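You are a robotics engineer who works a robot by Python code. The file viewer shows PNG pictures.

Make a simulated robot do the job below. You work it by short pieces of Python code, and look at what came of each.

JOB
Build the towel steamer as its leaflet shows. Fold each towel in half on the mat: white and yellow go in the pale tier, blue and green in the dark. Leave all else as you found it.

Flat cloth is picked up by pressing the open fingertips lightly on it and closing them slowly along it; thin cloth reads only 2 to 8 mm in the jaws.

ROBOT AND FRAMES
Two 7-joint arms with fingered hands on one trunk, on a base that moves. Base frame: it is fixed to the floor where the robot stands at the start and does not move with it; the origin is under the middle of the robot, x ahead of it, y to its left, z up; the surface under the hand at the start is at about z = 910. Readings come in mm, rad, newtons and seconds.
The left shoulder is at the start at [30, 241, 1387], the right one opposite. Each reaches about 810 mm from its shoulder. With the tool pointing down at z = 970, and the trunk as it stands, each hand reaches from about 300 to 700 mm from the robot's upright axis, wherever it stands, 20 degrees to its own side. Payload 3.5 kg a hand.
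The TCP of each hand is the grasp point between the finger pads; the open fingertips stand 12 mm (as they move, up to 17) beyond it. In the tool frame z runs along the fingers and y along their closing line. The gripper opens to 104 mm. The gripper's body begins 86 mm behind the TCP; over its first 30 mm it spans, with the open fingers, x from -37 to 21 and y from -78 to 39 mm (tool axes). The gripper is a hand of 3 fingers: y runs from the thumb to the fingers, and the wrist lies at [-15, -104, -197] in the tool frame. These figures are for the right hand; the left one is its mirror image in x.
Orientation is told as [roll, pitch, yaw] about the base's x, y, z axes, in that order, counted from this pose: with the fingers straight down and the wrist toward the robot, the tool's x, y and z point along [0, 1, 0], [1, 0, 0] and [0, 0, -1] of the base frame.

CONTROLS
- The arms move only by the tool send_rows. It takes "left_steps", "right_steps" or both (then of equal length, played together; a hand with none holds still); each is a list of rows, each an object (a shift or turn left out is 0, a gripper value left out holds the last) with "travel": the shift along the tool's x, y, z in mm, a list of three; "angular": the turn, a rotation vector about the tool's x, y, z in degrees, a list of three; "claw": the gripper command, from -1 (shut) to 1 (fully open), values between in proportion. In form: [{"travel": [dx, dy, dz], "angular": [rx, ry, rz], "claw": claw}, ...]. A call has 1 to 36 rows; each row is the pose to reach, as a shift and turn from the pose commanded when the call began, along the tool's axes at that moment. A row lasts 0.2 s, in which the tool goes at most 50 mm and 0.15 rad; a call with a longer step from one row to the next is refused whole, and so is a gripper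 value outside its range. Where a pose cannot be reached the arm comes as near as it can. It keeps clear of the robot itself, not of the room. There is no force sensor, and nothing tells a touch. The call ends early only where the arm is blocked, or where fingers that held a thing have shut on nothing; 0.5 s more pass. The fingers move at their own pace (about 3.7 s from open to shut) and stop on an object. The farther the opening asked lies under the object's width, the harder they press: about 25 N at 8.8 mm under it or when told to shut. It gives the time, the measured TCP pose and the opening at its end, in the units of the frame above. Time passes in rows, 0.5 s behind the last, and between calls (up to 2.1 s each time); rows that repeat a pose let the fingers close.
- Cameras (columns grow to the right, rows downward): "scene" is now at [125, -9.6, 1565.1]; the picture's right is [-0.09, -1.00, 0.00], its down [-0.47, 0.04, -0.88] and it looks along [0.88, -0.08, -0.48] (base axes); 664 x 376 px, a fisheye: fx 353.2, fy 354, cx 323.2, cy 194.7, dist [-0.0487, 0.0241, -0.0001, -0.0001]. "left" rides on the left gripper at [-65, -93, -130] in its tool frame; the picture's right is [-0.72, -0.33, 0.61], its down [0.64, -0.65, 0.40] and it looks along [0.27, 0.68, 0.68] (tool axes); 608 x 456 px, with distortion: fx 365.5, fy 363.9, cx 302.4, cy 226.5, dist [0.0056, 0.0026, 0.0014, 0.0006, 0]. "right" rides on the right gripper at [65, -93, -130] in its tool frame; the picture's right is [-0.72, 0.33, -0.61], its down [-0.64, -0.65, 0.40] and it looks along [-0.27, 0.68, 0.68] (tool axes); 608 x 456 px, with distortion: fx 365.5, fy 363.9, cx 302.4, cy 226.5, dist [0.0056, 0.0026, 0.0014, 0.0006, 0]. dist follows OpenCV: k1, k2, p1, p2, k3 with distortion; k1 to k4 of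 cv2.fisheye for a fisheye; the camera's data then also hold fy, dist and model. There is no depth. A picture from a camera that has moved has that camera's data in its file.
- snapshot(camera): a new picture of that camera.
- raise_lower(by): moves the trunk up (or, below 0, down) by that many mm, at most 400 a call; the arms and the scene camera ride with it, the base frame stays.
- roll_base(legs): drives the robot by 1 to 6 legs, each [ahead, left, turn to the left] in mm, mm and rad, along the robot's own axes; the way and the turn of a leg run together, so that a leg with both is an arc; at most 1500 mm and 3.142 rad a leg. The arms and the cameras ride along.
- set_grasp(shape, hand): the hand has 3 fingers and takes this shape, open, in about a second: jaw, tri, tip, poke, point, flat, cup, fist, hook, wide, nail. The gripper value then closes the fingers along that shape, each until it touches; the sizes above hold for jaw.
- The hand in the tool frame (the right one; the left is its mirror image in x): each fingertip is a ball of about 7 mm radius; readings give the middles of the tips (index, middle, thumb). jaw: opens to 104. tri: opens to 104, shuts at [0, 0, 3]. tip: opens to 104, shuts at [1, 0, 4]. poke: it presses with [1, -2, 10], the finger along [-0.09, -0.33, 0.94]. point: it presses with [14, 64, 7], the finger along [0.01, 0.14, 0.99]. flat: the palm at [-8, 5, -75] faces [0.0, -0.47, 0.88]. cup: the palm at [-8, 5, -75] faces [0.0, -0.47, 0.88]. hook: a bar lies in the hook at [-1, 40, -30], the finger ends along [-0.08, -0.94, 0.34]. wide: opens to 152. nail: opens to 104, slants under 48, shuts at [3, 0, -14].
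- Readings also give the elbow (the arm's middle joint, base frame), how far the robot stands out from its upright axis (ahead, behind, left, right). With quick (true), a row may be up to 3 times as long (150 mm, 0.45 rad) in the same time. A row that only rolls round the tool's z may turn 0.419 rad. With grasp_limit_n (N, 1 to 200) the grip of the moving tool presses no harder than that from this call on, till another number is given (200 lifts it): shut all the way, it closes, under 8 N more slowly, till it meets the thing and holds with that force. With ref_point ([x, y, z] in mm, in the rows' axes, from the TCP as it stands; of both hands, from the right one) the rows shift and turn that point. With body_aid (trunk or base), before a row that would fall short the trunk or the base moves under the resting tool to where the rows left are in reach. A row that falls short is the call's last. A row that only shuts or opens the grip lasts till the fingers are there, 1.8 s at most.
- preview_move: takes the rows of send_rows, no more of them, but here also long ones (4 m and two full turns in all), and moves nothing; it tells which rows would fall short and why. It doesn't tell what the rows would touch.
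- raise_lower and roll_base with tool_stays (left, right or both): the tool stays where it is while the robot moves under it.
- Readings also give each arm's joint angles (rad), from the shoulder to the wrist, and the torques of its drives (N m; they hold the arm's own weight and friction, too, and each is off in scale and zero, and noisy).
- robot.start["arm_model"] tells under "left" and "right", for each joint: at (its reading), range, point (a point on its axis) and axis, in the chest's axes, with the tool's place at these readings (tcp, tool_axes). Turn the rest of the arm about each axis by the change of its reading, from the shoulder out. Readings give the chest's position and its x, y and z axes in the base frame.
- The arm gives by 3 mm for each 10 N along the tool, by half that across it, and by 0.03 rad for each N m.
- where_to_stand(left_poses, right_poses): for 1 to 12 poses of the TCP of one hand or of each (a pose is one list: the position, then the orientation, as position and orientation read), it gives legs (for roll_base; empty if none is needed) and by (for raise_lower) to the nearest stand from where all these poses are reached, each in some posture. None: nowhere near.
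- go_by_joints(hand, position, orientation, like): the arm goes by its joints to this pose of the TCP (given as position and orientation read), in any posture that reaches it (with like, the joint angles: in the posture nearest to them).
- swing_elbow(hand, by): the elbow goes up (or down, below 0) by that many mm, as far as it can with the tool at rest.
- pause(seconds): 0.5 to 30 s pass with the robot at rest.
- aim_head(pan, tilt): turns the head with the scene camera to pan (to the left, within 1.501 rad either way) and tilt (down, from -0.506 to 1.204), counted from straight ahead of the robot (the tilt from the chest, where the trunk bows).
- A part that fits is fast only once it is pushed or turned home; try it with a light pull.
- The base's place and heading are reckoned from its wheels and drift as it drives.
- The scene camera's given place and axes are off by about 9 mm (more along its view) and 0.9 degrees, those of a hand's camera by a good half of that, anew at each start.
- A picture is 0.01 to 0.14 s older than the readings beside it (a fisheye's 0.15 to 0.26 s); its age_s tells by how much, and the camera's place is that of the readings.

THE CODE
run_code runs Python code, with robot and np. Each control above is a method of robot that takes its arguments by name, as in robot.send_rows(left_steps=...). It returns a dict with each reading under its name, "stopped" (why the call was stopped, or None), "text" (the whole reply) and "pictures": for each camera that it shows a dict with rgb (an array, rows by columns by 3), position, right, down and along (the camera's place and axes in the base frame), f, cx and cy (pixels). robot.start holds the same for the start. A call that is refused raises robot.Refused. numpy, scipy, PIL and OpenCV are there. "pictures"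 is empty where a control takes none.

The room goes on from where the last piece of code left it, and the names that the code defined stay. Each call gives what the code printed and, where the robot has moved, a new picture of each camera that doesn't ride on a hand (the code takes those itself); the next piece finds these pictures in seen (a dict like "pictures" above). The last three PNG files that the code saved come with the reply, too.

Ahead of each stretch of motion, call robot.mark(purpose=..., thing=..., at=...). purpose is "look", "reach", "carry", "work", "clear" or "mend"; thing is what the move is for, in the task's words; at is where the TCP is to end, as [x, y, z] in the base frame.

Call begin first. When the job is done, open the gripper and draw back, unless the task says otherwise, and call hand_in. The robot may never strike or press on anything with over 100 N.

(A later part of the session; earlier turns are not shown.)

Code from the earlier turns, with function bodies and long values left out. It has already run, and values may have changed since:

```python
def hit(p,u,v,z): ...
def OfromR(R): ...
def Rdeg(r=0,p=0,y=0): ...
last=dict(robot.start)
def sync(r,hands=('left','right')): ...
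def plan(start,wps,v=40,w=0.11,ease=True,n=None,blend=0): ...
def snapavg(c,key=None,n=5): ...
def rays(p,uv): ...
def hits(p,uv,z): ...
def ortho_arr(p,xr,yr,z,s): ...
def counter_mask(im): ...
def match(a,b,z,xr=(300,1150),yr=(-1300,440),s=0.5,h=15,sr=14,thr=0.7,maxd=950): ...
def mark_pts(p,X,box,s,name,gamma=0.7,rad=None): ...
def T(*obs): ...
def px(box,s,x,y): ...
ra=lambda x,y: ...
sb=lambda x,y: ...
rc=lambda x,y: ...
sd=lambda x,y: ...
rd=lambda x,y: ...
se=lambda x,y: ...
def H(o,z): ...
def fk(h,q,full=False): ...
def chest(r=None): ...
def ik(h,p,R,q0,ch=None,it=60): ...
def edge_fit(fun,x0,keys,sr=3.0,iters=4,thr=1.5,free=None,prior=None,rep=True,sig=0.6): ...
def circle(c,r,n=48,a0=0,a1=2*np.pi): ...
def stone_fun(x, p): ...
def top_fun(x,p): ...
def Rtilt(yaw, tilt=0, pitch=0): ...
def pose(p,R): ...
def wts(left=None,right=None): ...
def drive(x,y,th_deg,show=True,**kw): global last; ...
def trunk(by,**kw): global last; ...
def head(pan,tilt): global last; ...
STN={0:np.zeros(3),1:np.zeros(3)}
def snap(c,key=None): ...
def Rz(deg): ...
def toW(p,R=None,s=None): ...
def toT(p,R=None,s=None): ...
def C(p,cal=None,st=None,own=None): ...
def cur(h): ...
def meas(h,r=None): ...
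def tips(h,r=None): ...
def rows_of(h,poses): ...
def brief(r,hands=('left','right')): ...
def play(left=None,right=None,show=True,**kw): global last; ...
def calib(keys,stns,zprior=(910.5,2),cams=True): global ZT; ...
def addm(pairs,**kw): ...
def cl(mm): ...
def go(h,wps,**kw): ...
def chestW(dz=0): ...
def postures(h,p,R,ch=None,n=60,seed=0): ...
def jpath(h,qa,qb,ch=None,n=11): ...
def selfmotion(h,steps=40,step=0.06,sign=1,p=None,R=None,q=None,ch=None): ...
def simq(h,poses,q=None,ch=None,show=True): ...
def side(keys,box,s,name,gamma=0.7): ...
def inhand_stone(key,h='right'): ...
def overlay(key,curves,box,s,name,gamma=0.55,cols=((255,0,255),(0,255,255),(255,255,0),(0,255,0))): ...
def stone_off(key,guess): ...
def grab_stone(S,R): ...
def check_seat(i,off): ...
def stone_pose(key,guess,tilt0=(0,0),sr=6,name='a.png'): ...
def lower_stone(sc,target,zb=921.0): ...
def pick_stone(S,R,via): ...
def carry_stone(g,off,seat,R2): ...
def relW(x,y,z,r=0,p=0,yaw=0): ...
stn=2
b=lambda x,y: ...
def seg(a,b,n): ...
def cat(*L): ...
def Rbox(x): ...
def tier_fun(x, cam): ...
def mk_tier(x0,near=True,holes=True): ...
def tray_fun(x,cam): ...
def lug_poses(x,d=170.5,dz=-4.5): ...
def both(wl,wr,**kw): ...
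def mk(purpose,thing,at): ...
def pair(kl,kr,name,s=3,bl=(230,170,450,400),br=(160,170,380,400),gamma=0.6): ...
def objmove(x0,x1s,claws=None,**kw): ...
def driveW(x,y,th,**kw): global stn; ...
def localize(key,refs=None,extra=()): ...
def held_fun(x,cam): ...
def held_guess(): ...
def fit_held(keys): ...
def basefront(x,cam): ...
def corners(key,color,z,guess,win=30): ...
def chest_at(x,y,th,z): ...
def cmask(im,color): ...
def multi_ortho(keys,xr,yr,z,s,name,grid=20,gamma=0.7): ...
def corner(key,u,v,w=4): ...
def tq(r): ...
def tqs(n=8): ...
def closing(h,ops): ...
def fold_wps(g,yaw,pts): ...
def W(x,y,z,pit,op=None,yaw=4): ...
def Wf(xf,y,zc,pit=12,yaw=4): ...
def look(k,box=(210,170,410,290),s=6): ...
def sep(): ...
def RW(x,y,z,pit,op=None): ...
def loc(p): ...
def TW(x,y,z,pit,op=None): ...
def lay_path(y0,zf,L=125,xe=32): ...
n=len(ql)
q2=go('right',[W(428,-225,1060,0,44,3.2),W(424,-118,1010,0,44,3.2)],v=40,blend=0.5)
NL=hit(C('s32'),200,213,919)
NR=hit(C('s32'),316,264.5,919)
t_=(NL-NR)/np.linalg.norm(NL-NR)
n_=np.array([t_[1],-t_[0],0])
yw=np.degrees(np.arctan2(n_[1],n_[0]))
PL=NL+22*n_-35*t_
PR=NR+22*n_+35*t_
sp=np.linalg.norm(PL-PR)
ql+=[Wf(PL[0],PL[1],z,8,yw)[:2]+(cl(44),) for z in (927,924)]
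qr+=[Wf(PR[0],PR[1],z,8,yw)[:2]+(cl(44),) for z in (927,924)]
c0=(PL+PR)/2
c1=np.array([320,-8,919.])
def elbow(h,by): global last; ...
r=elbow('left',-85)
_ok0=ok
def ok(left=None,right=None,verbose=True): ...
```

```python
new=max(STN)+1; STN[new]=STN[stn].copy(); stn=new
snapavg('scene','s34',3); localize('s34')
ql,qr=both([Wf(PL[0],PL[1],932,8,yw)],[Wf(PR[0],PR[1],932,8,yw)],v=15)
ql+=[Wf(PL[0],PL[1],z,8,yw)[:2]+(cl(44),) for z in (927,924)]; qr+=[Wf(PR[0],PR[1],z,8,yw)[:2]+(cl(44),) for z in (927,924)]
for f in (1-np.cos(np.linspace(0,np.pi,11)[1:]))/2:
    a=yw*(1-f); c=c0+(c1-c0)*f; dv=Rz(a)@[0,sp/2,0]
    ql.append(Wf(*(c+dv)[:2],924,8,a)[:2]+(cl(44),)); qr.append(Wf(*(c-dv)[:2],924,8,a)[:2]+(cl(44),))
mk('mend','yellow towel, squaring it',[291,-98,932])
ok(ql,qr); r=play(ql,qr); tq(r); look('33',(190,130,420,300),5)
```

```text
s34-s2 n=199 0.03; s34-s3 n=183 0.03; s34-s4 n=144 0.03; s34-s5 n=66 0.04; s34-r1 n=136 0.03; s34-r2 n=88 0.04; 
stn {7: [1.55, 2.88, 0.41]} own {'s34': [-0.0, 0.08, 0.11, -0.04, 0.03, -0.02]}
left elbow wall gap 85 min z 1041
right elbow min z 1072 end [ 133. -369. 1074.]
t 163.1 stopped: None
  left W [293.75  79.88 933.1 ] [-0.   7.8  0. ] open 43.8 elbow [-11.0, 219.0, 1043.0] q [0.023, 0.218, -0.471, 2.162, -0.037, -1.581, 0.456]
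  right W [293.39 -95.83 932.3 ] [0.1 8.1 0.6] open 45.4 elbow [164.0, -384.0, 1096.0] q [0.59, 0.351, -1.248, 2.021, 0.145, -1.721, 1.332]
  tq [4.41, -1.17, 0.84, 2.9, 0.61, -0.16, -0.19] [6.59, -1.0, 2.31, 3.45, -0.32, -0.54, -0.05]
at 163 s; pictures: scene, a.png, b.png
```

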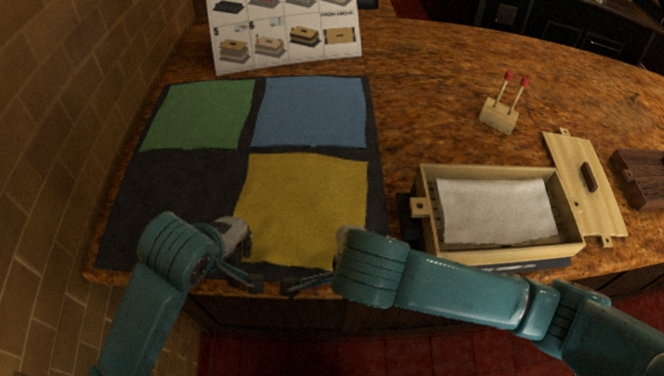

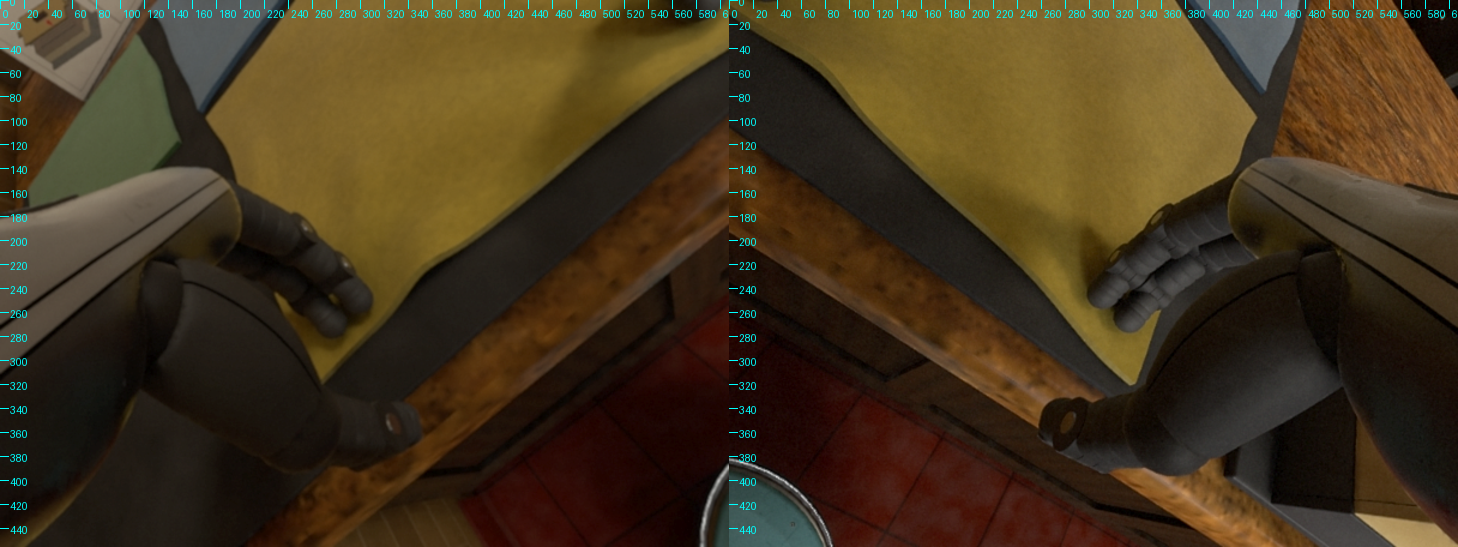

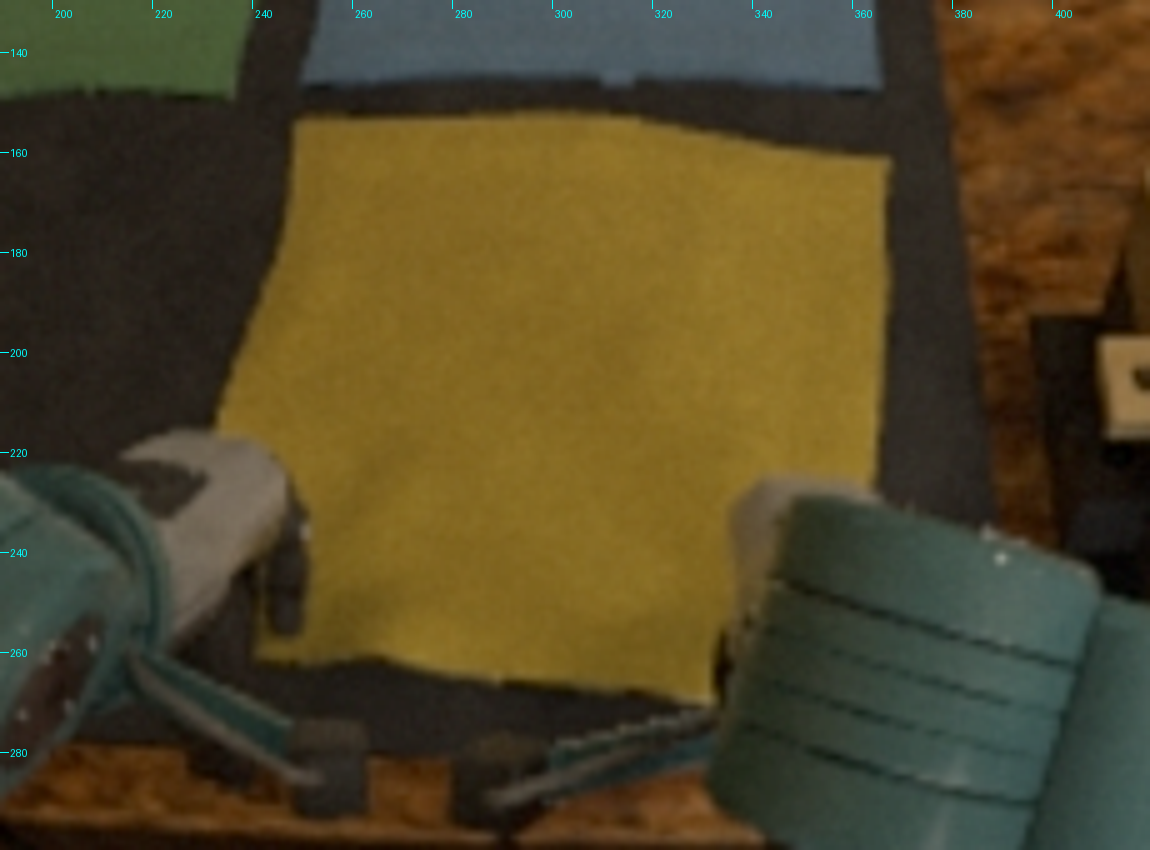

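```python
Y=dict(FL=hit(C('s33'),248,153,920),FR=hit(C('s33'),367.7,160.7,920),NL=hit(C('l33'),268,320,919),NR=hit(C('r33'),337,322,919)); print(Y)
multi_ortho(['s33','l33','r33'],(270,580),(-180,150),920,1.6,'c.png',grid=50,gamma=0.8)
```

```text
{'FL': array([553.79, 118.26, 920.  ]), 'FR': array([ 548.94, -132.79,  920.  ]), 'NL': array([302.8 , 113.48, 919.  ]), 'NR': array([ 298.83, -126.99,  919.  ])}
at 163 s; pictures: c.png
```

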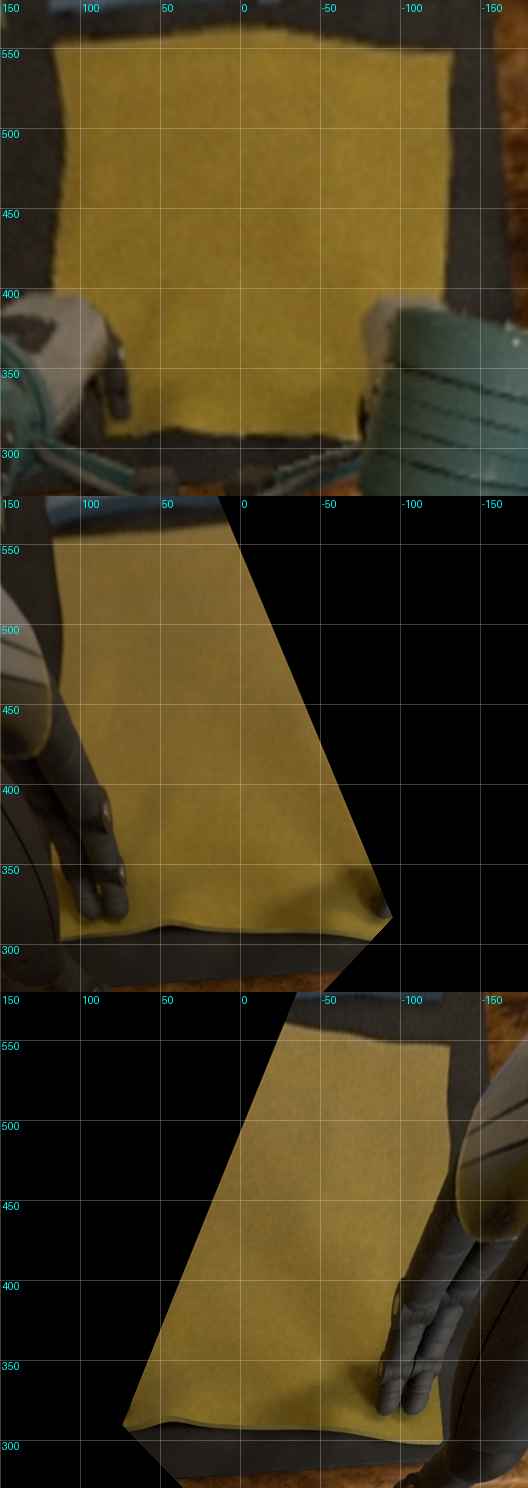

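```python
def pinch(gl,gr,yaw,pit,op,via_l=(),via_r=(),ops=None,v=30):
    ql,qr=both(list(via_l)+[W(gl[0],gl[1],gl[2]+22,pit,op,yaw),W(gl[0],gl[1],gl[2]+7,pit,op,yaw)],list(via_r)+[W(gr[0],gr[1],gr[2]+22,pit,op,yaw),W(gr[0],gr[1],gr[2]+7,pit,op,yaw)],v=v,blend=0.4)
    for dz in (3,0,0):
        ql.append((np.array([gl[0],gl[1],gl[2]+dz]),Rdeg(0,pit,yaw),cl(op))); qr.append((np.array([gr[0],gr[1],gr[2]+dz]),Rdeg(0,pit,yaw),cl(op)))
    ops=ops or [o for o in range(op-6,12,-6)]+[0,0]
    for o in ops: ql.append((ql[-1][0],ql[-1][1],cl(o))); qr.append((qr[-1][0],qr[-1][1],cl(o)))
    ok(ql,qr); r=play(ql,qr,grasp_limit_n=15); tq(r); print(r['left_fingertips'],r['right_fingertips']); return r
mk('reach','yellow towel, middle line',[421.5,-94,927])
gl,gr=cur('left')[0],cur('right')[0]
r=pinch([427,80,927.2],[421.5,-94,927.2],-1.5,-0.6,44,[W(gl[0],gl[1],955,6,44,0)],[W(gr[0],gr[1],955,6,44,0)])
mk('work','fold yellow towel',[421.5,-94,1030])
ql,qr=both([W(427,80,1030,-8,None,-1.5)],[W(421.5,-94,1030,-8,None,-1.5)],v=14)
ok(ql,qr); r=play(ql,qr); look('35',(190,100,420,270),5)
```

```text
left elbow wall gap 126 min z 1043
right elbow min z 1096 end [ 201. -362. 1119.]
t 167.5 stopped: None
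  left W [427.36  78.42 929.4 ] [-0.2 -0.8 -1.4] open 11.5 elbow [83.0, 226.0, 1066.0] q [0.351, 0.232, -0.541, 1.744, 0.059, -1.295, 0.501]
  right W [421.68 -94.12 928.4 ] [ 0.1 -0.5 -1.1] open 9.3 elbow [201.0, -364.0, 1120.0] q [0.737, 0.29, -1.196, 1.656, 0.124, -1.447, 1.253]
  tq [8.8, -0.53, 2.1, 2.96, -0.12, -0.08, -0.08] [8.79, -1.34, 2.67, 3.73, -0.33, 0.02, 0.02]
[[-6.5, 10.2, 3.3], [11.1, 10.1, 1.6], [-2.3, -3.6, -0.6]] [[6.1, 9.1, 2.9], [-10.6, 8.3, 2.2], [2.6, -7.0, 0.7]]
left elbow wall gap 117 min z 1066
right elbow min z 1120 end [ 222. -368. 1141.]
t 170.4 stopped: None
  left W [ 426.45   79.62 1029.8 ] [ 0.  -7.7 -1.5] open 7.4 elbow [97.0, 232.0, 1073.0] q [0.405, 0.246, -0.506, 2.021, 0.051, -1.506, 0.492]
  right W [ 422.07  -92.92 1029.8 ] [ 0.2 -7.6 -1.3] open 6.7 elbow [220.0, -369.0, 1140.0] q [0.829, 0.305, -1.147, 1.915, 0.11, -1.689, 1.234]
at 172 s; pictures: scene, a.png, b.png
```

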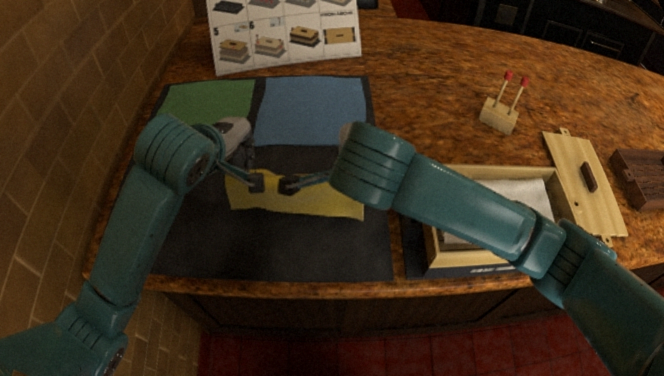

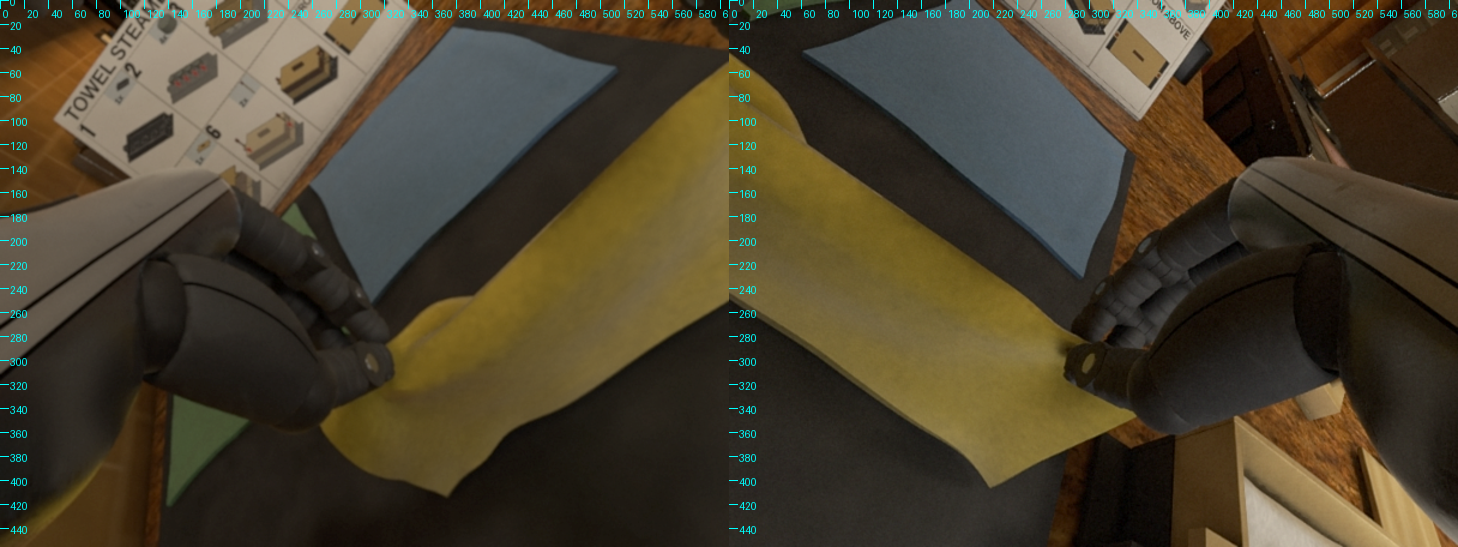

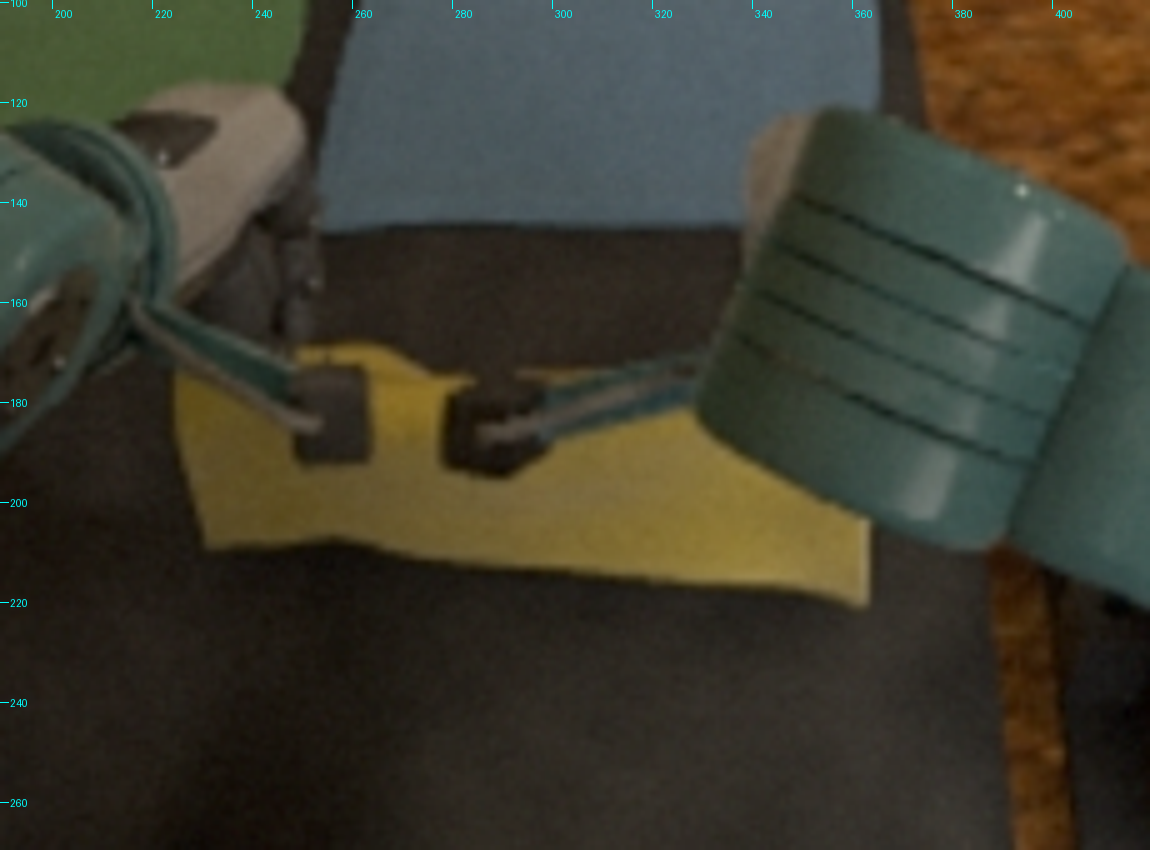

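```python
a,b=meas('left')[0],meas('right')[0]; L=[a+(b-a)*f for f in np.linspace(-0.2,1.2,29)]
print(hit(C('s35'),230,209,919),hit(C('s35'),362,221,919),hit(C('s35'),290,212,919))
overlay('l35',[L],(230,100,608,456),2.5,'a.png',0.6); overlay('r35',[L],(0,0,380,420),2.2,'b.png',0.6); overlay('s35',[L],(210,140,380,240),6,'c.png',0.6)
print(last['left_fingertips'],last['right_fingertips'])
```

```text
[412.93 125.04 919.  ] [ 405.42 -122.61  919.  ] [415.34   9.62 919.  ]
[[-5.9, 9.3, 2.8], [11.2, 7.9, 3.2], [-1.6, -4.8, 0.9]] [[4.6, 10.0, 3.7], [-9.5, 6.4, 2.5], [0.3, -5.9, 1.6]]
at 172 s; pictures: a.png, b.png, c.png
```

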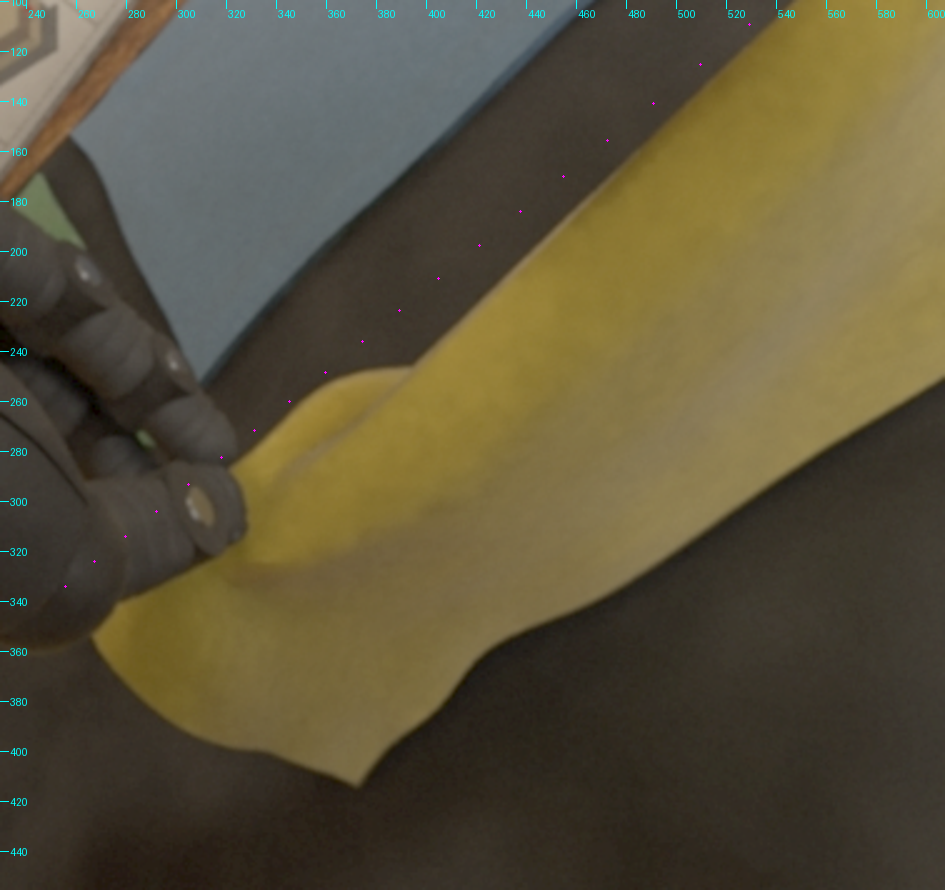

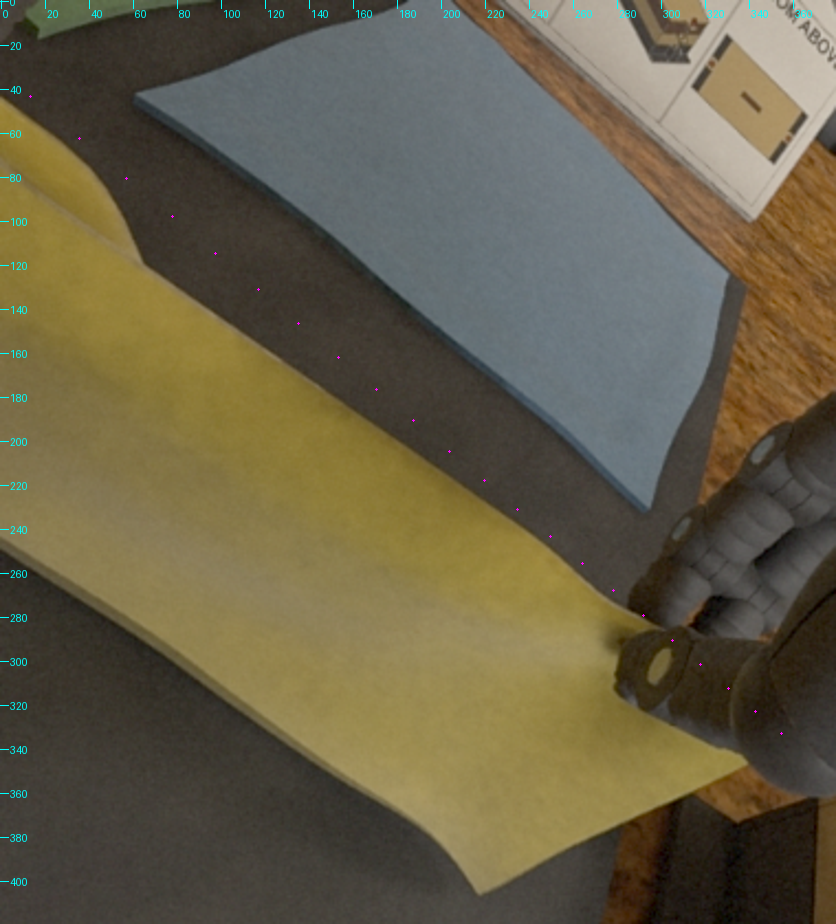

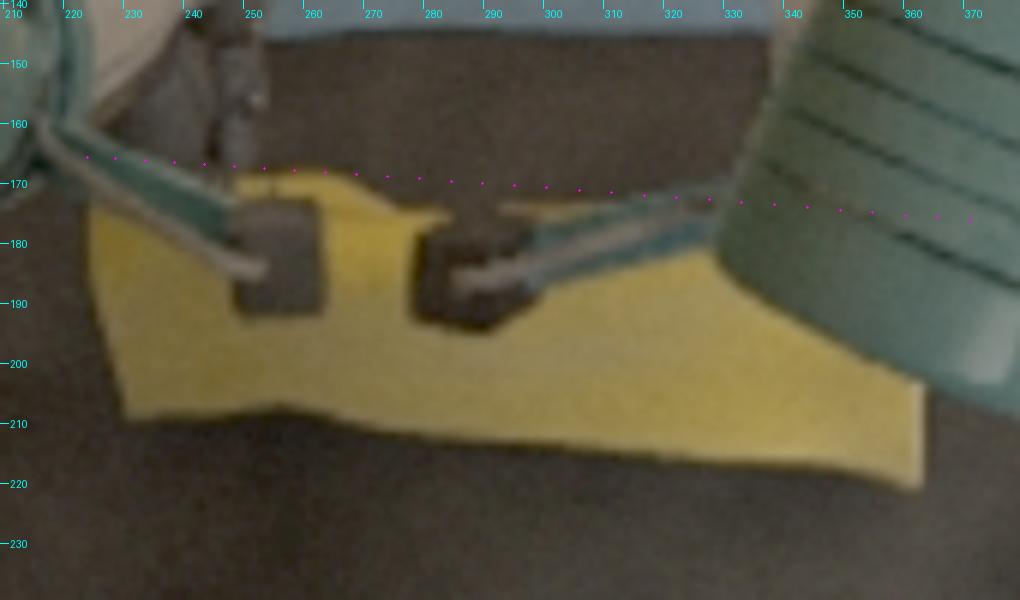

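```python
pts=[(431,1042,-8),(448,1030,-7),(490,990,-4),(528,952,0),(536,940,0)]
ql,qr=both([W(x+1,80,z,p,None,0) for x,z,p in pts],[W(x-1,-94,z,p,None,0) for x,z,p in pts],v=14,blend=0.5)
mk('work','fold yellow towel',[535,-94,940])
ok(ql,qr); r=play(ql,qr); print(r['left_fingertips'],r['right_fingertips']); look('36',(190,120,420,250),5)
```

```text
left elbow wall gap 120 min z 1074
right elbow min z 1141 end [ 244. -317. 1160.]
t 175.5 stopped: None
  left W [536.65  80.3  940.4 ] [-0.1 -0.2  0.2] open 7.4 elbow [178.0, 206.0, 1122.0] q [0.724, 0.152, -0.628, 1.216, 0.19, -1.138, 0.506]
  right W [534.87 -92.42 939.8 ] [0.2 0.2 0.1] open 6.4 elbow [243.0, -317.0, 1160.0] q [0.929, 0.134, -1.1, 1.145, 0.283, -1.182, 1.019]
[[-5.9, 9.3, 2.8], [11.2, 7.9, 3.2], [-1.6, -4.8, 0.9]] [[4.9, 8.4, 4.2], [-9.5, 6.4, 2.5], [0.6, -6.7, 1.8]]
at 175 s; pictures: scene, a.png, b.png
```

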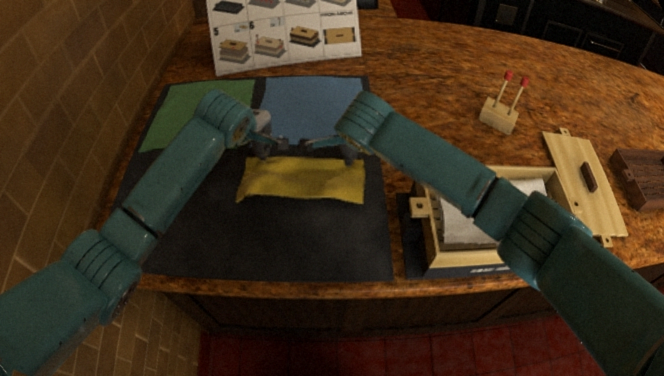

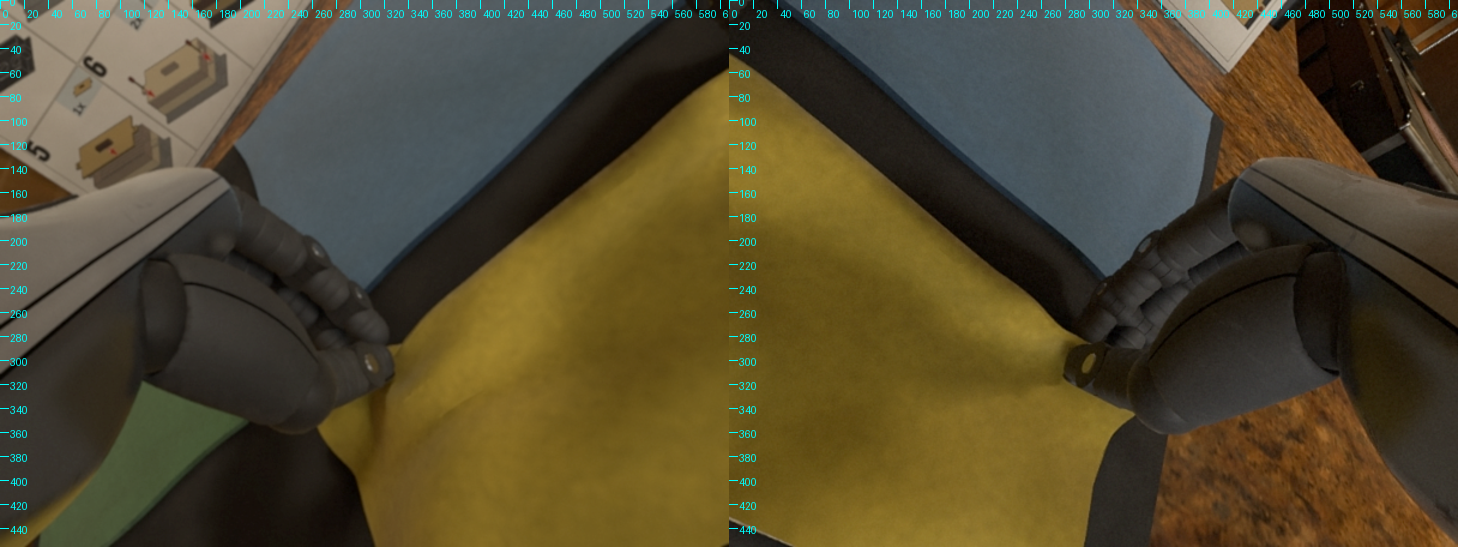

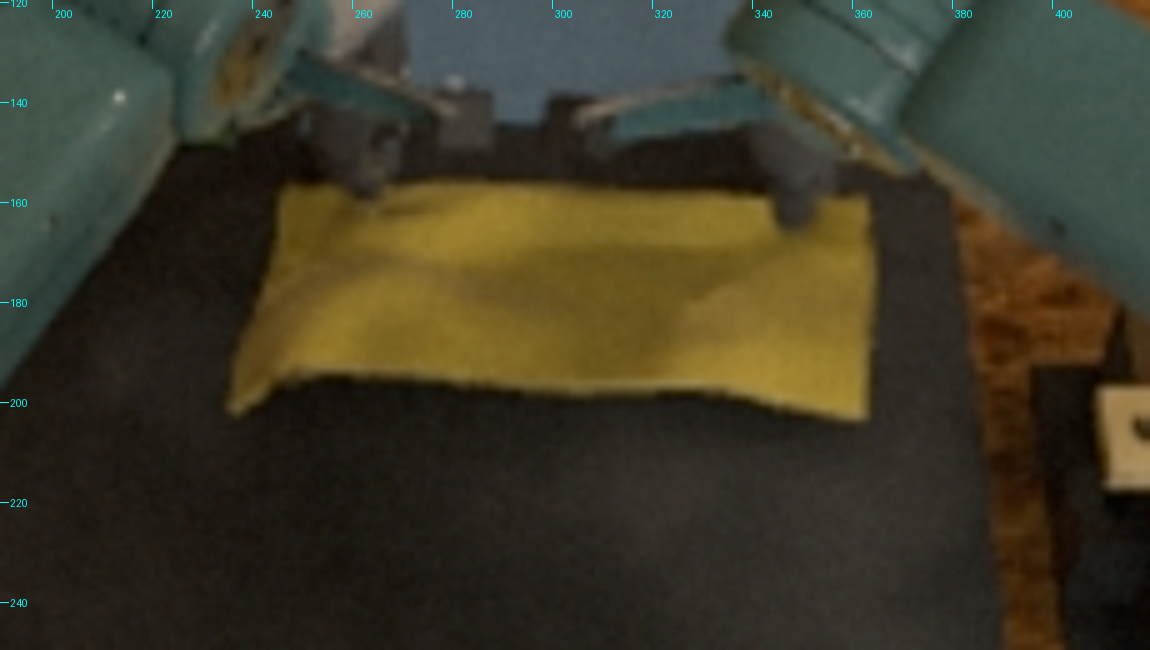

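```python
multi_ortho(['s36','l36','r36'],(400,590),(-160,150),925,2.4,'c.png',grid=20,gamma=0.8)
print(T(('s36',236,202.5),('l36',313,456)), T(('s36',312,198),('r36',0,434)))
```

```text
(array([490.73, 155.26, 844.52]), [15.2, 15.2]) (array([441.26, -29.94, 931.03]), [1.0, 1.0])
at 175 s; pictures: c.png
```

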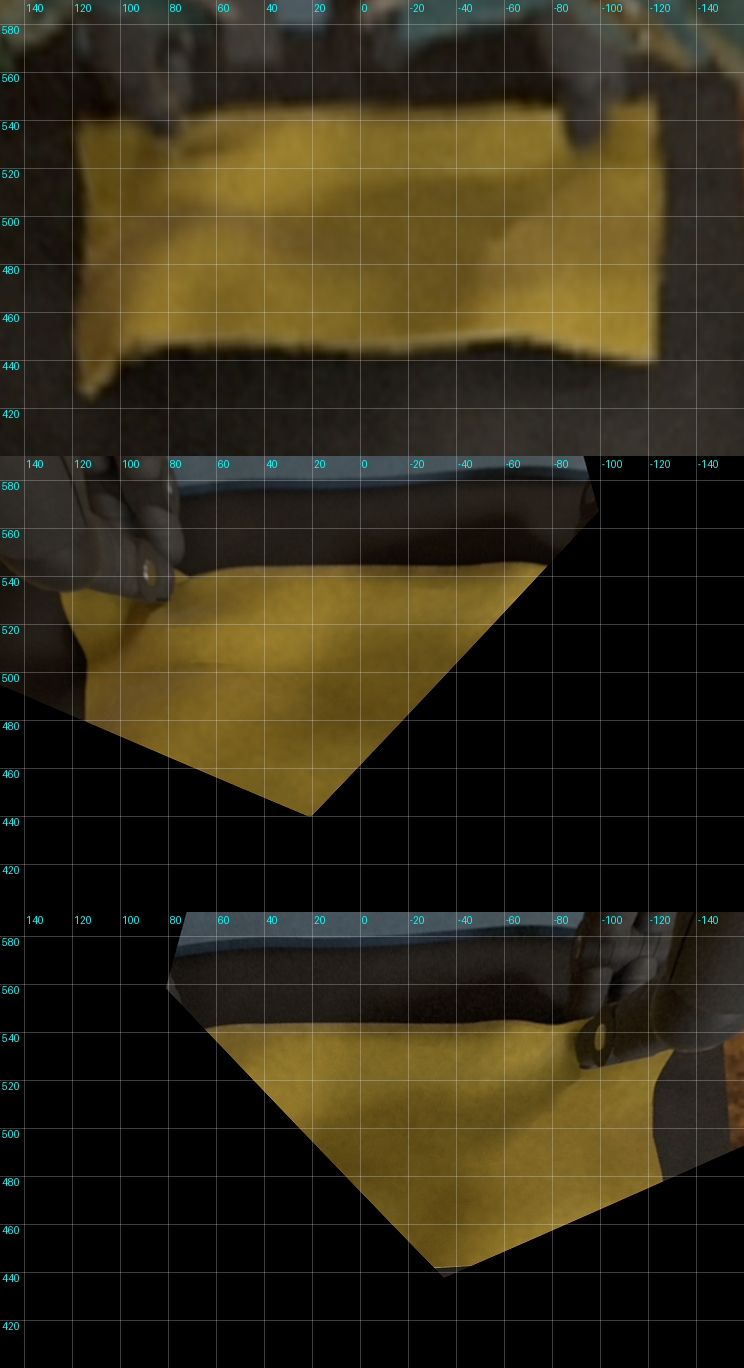

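```python
mk('mend','fold yellow towel',[400,-94,1085])
pts=[(520,975,-3),(450,1050,-10),(400,1085,-16)]
ql,qr=both([W(x+1,81,z,p,None,0) for x,z,p in pts],[W(x-1,-95,z,p,None,0) for x,z,p in pts],v=20,blend=0.6)
ok(ql,qr); r=play(ql,qr); print(r['left_fingertips'],r['right_fingertips']); look('37',(190,120,420,250),5)
```

```text
left elbow wall gap 82 min z 1086
right elbow min z 1148 end [ 228. -372. 1148.]
t 178.5 stopped: None
  left W [ 400.34   81.13 1085.4 ] [ -0.1 -15.8   0.2] open 7.0 elbow [102.0, 275.0, 1090.0] q [0.457, 0.403, -0.639, 2.264, 0.021, -1.593, 0.705]
  right W [ 399.19  -94.68 1084.8 ] [  0.3 -15.7   0.1] open 6.4 elbow [227.0, -375.0, 1150.0] q [0.869, 0.328, -1.189, 2.129, 0.016, -1.831, 1.255]
[[-5.9, 9.3, 2.8], [11.2, 7.9, 3.2], [-2.1, -3.4, 1.4]] [[5.0, 10.2, 4.1], [-9.5, 6.4, 2.5], [0.8, -5.9, 1.6]]
at 180 s; pictures: scene, a.png, b.png
```

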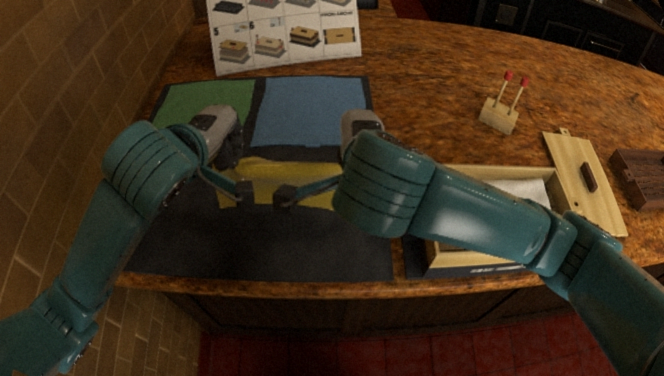

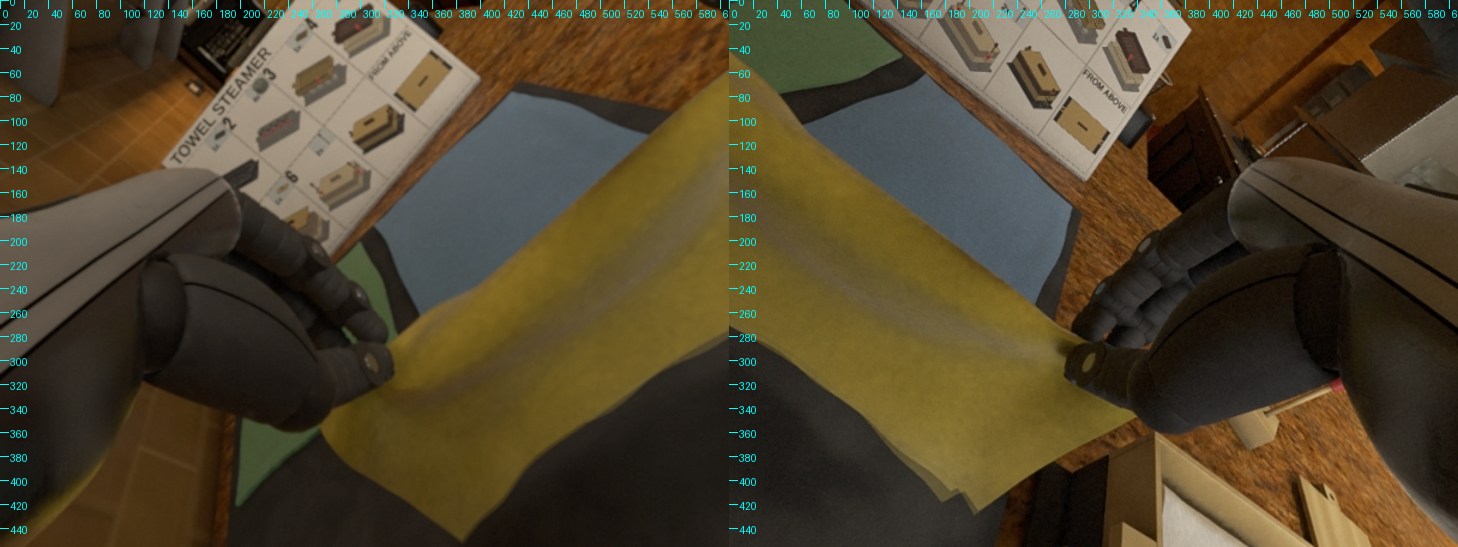

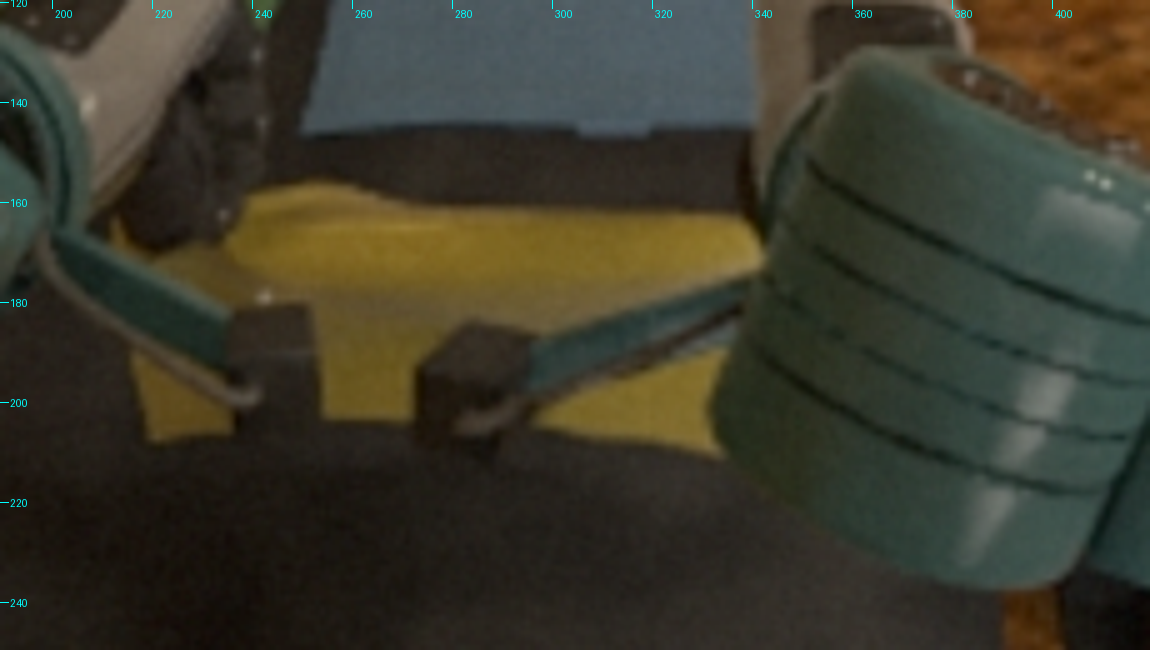

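```python
pts=[(398,1062,-14),(436,1036,-11),(482,1002,-6),(521,962,-2),(536,941,0)]
ql,qr=both([W(x+1,81,z,p,None,0) for x,z,p in pts],[W(x-1,-95,z,p,None,0) for x,z,p in pts],v=17,blend=0.5)
mk('work','fold yellow towel',[535,-94,940])
ok(ql,qr); r=play(ql,qr); look('38',(190,120,420,250),5); print(hit(C('s38'),300,205,923))
multi_ortho(['s38','l38','r38'],(400,590),(-160,150),925,2.4,'c.png',grid=20,gamma=0.8)
```

```text
left elbow wall gap 75 min z 1087
right elbow min z 1143 end [ 245. -319. 1162.]
t 183.9 stopped: None
  left W [536.14  81.69 940.7 ] [-0.1  0.1  0.3] open 7.0 elbow [180.0, 210.0, 1125.0] q [0.738, 0.169, -0.66, 1.216, 0.215, -1.138, 0.527]
  right W [535.18 -92.92 940.8 ] [ 0.1 -0.1  0.4] open 6.4 elbow [243.0, -318.0, 1160.0] q [0.929, 0.14, -1.103, 1.15, 0.281, -1.18, 1.016]
[429.46  -7.45 923.  ]
at 184 s; pictures: scene, a.png, b.png, c.png
```

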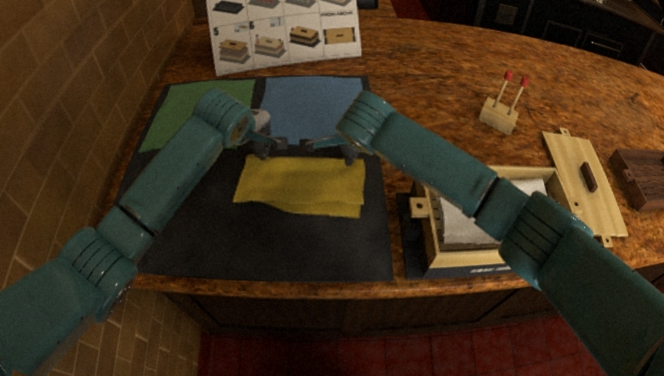

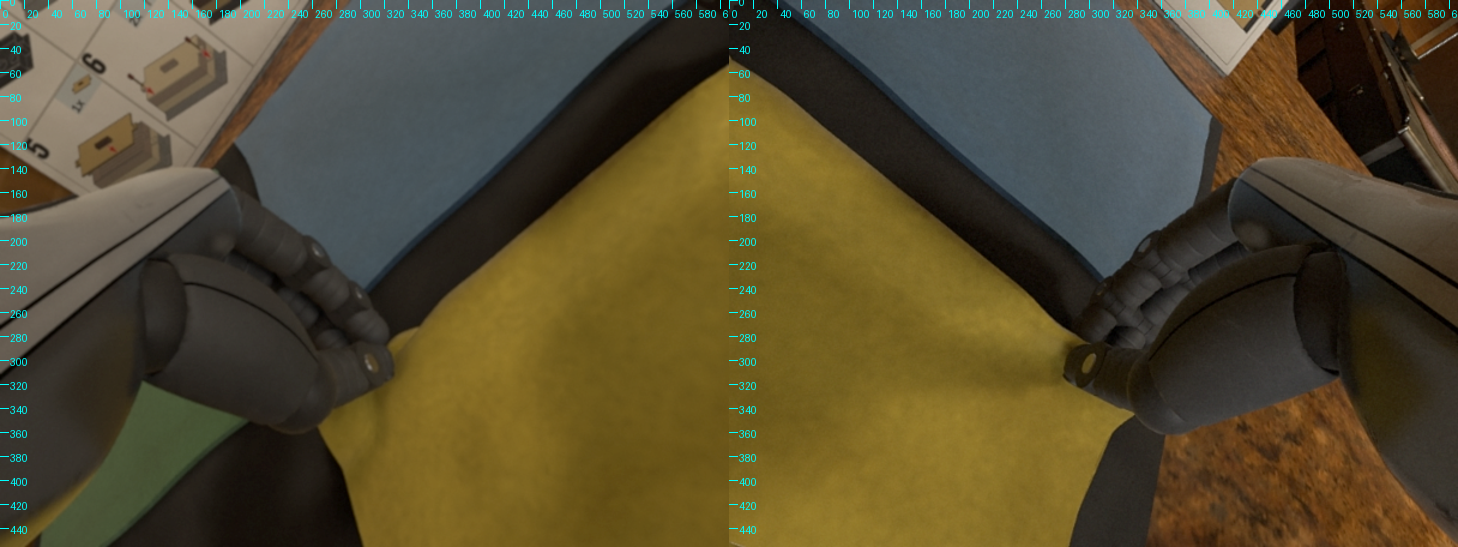

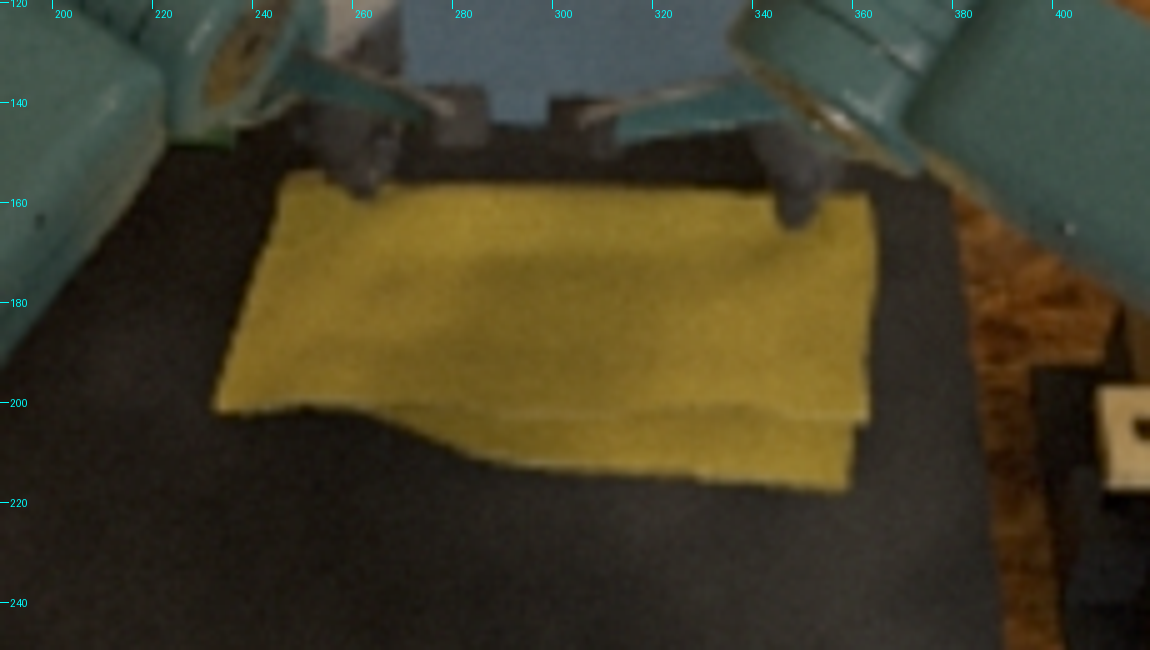

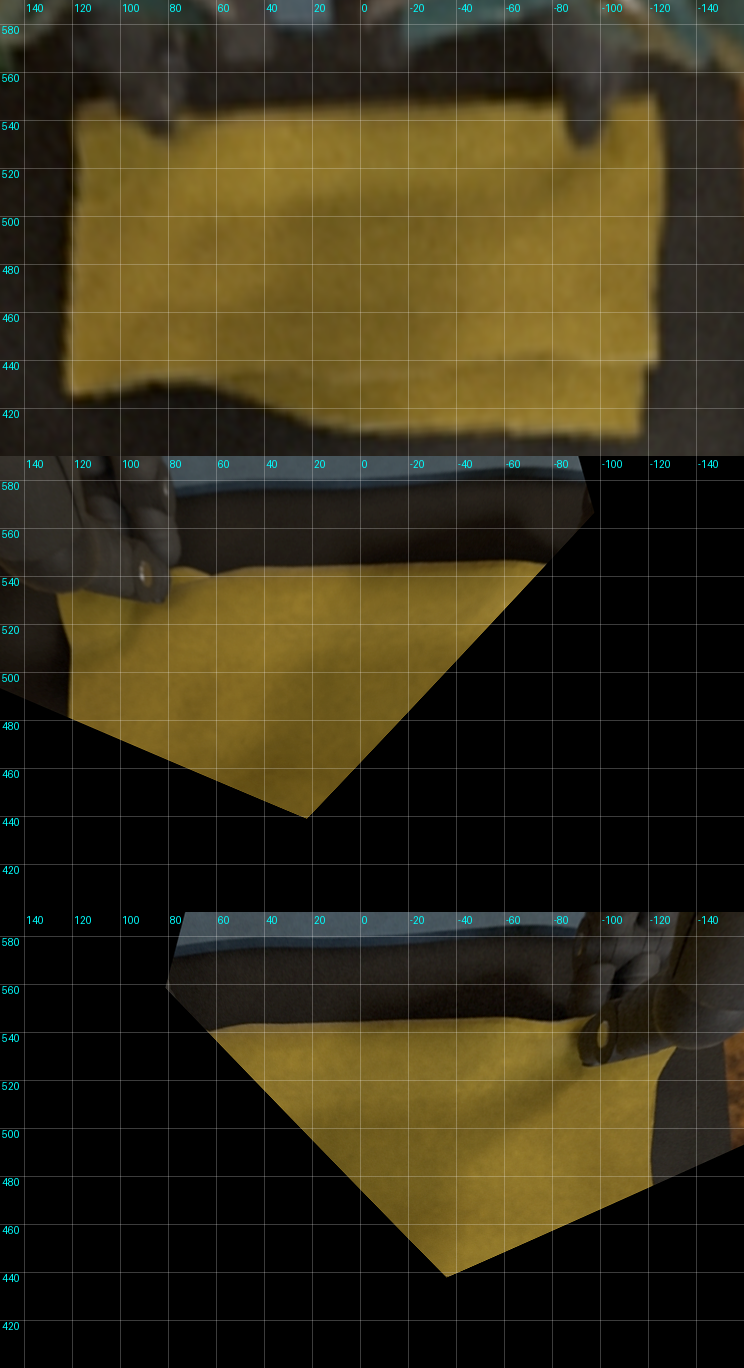

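```python
mk('clear','folded yellow towel',[490,-94,1000])
ql=[W(537,81,941,0,18,0),W(537,81,941,0,34,0)]; qr=[W(535,-95,941,0,18,0),W(535,-95,941,0,34,0)]
ql+=plan(ql[-1],[W(535,81,965,0,34,0),W(490,81,990,0,34,0)],v=25,blend=0.5); qr+=plan(qr[-1],[W(533,-95,965,0,34,0),W(490,-95,990,0,34,0)],v=25,blend=0.5)
ok(ql,qr); r=play(ql,qr); look('39',(190,120,420,250),5)
multi_ortho(['s39','l39','r39'],(390,590),(-160,150),925,2.4,'c.png',grid=20,gamma=0.8)
```

```text
left elbow wall gap 118 min z 1113
right elbow min z 1157 end [ 239. -347. 1157.]
t 187.0 stopped: None
  left W [488.94  81.56 990.3 ] [0.  0.  0.3] open 34.2 elbow [159.0, 239.0, 1113.0] q [0.663, 0.269, -0.653, 1.593, 0.227, -1.389, 0.592]
  right W [490.28 -94.23 989.3 ] [ 0.1 -0.1  0.4] open 32.3 elbow [240.0, -350.0, 1159.0] q [0.918, 0.244, -1.107, 1.508, 0.3, -1.429, 1.091]
at 187 s; pictures: scene, a.png, b.png, c.png
```

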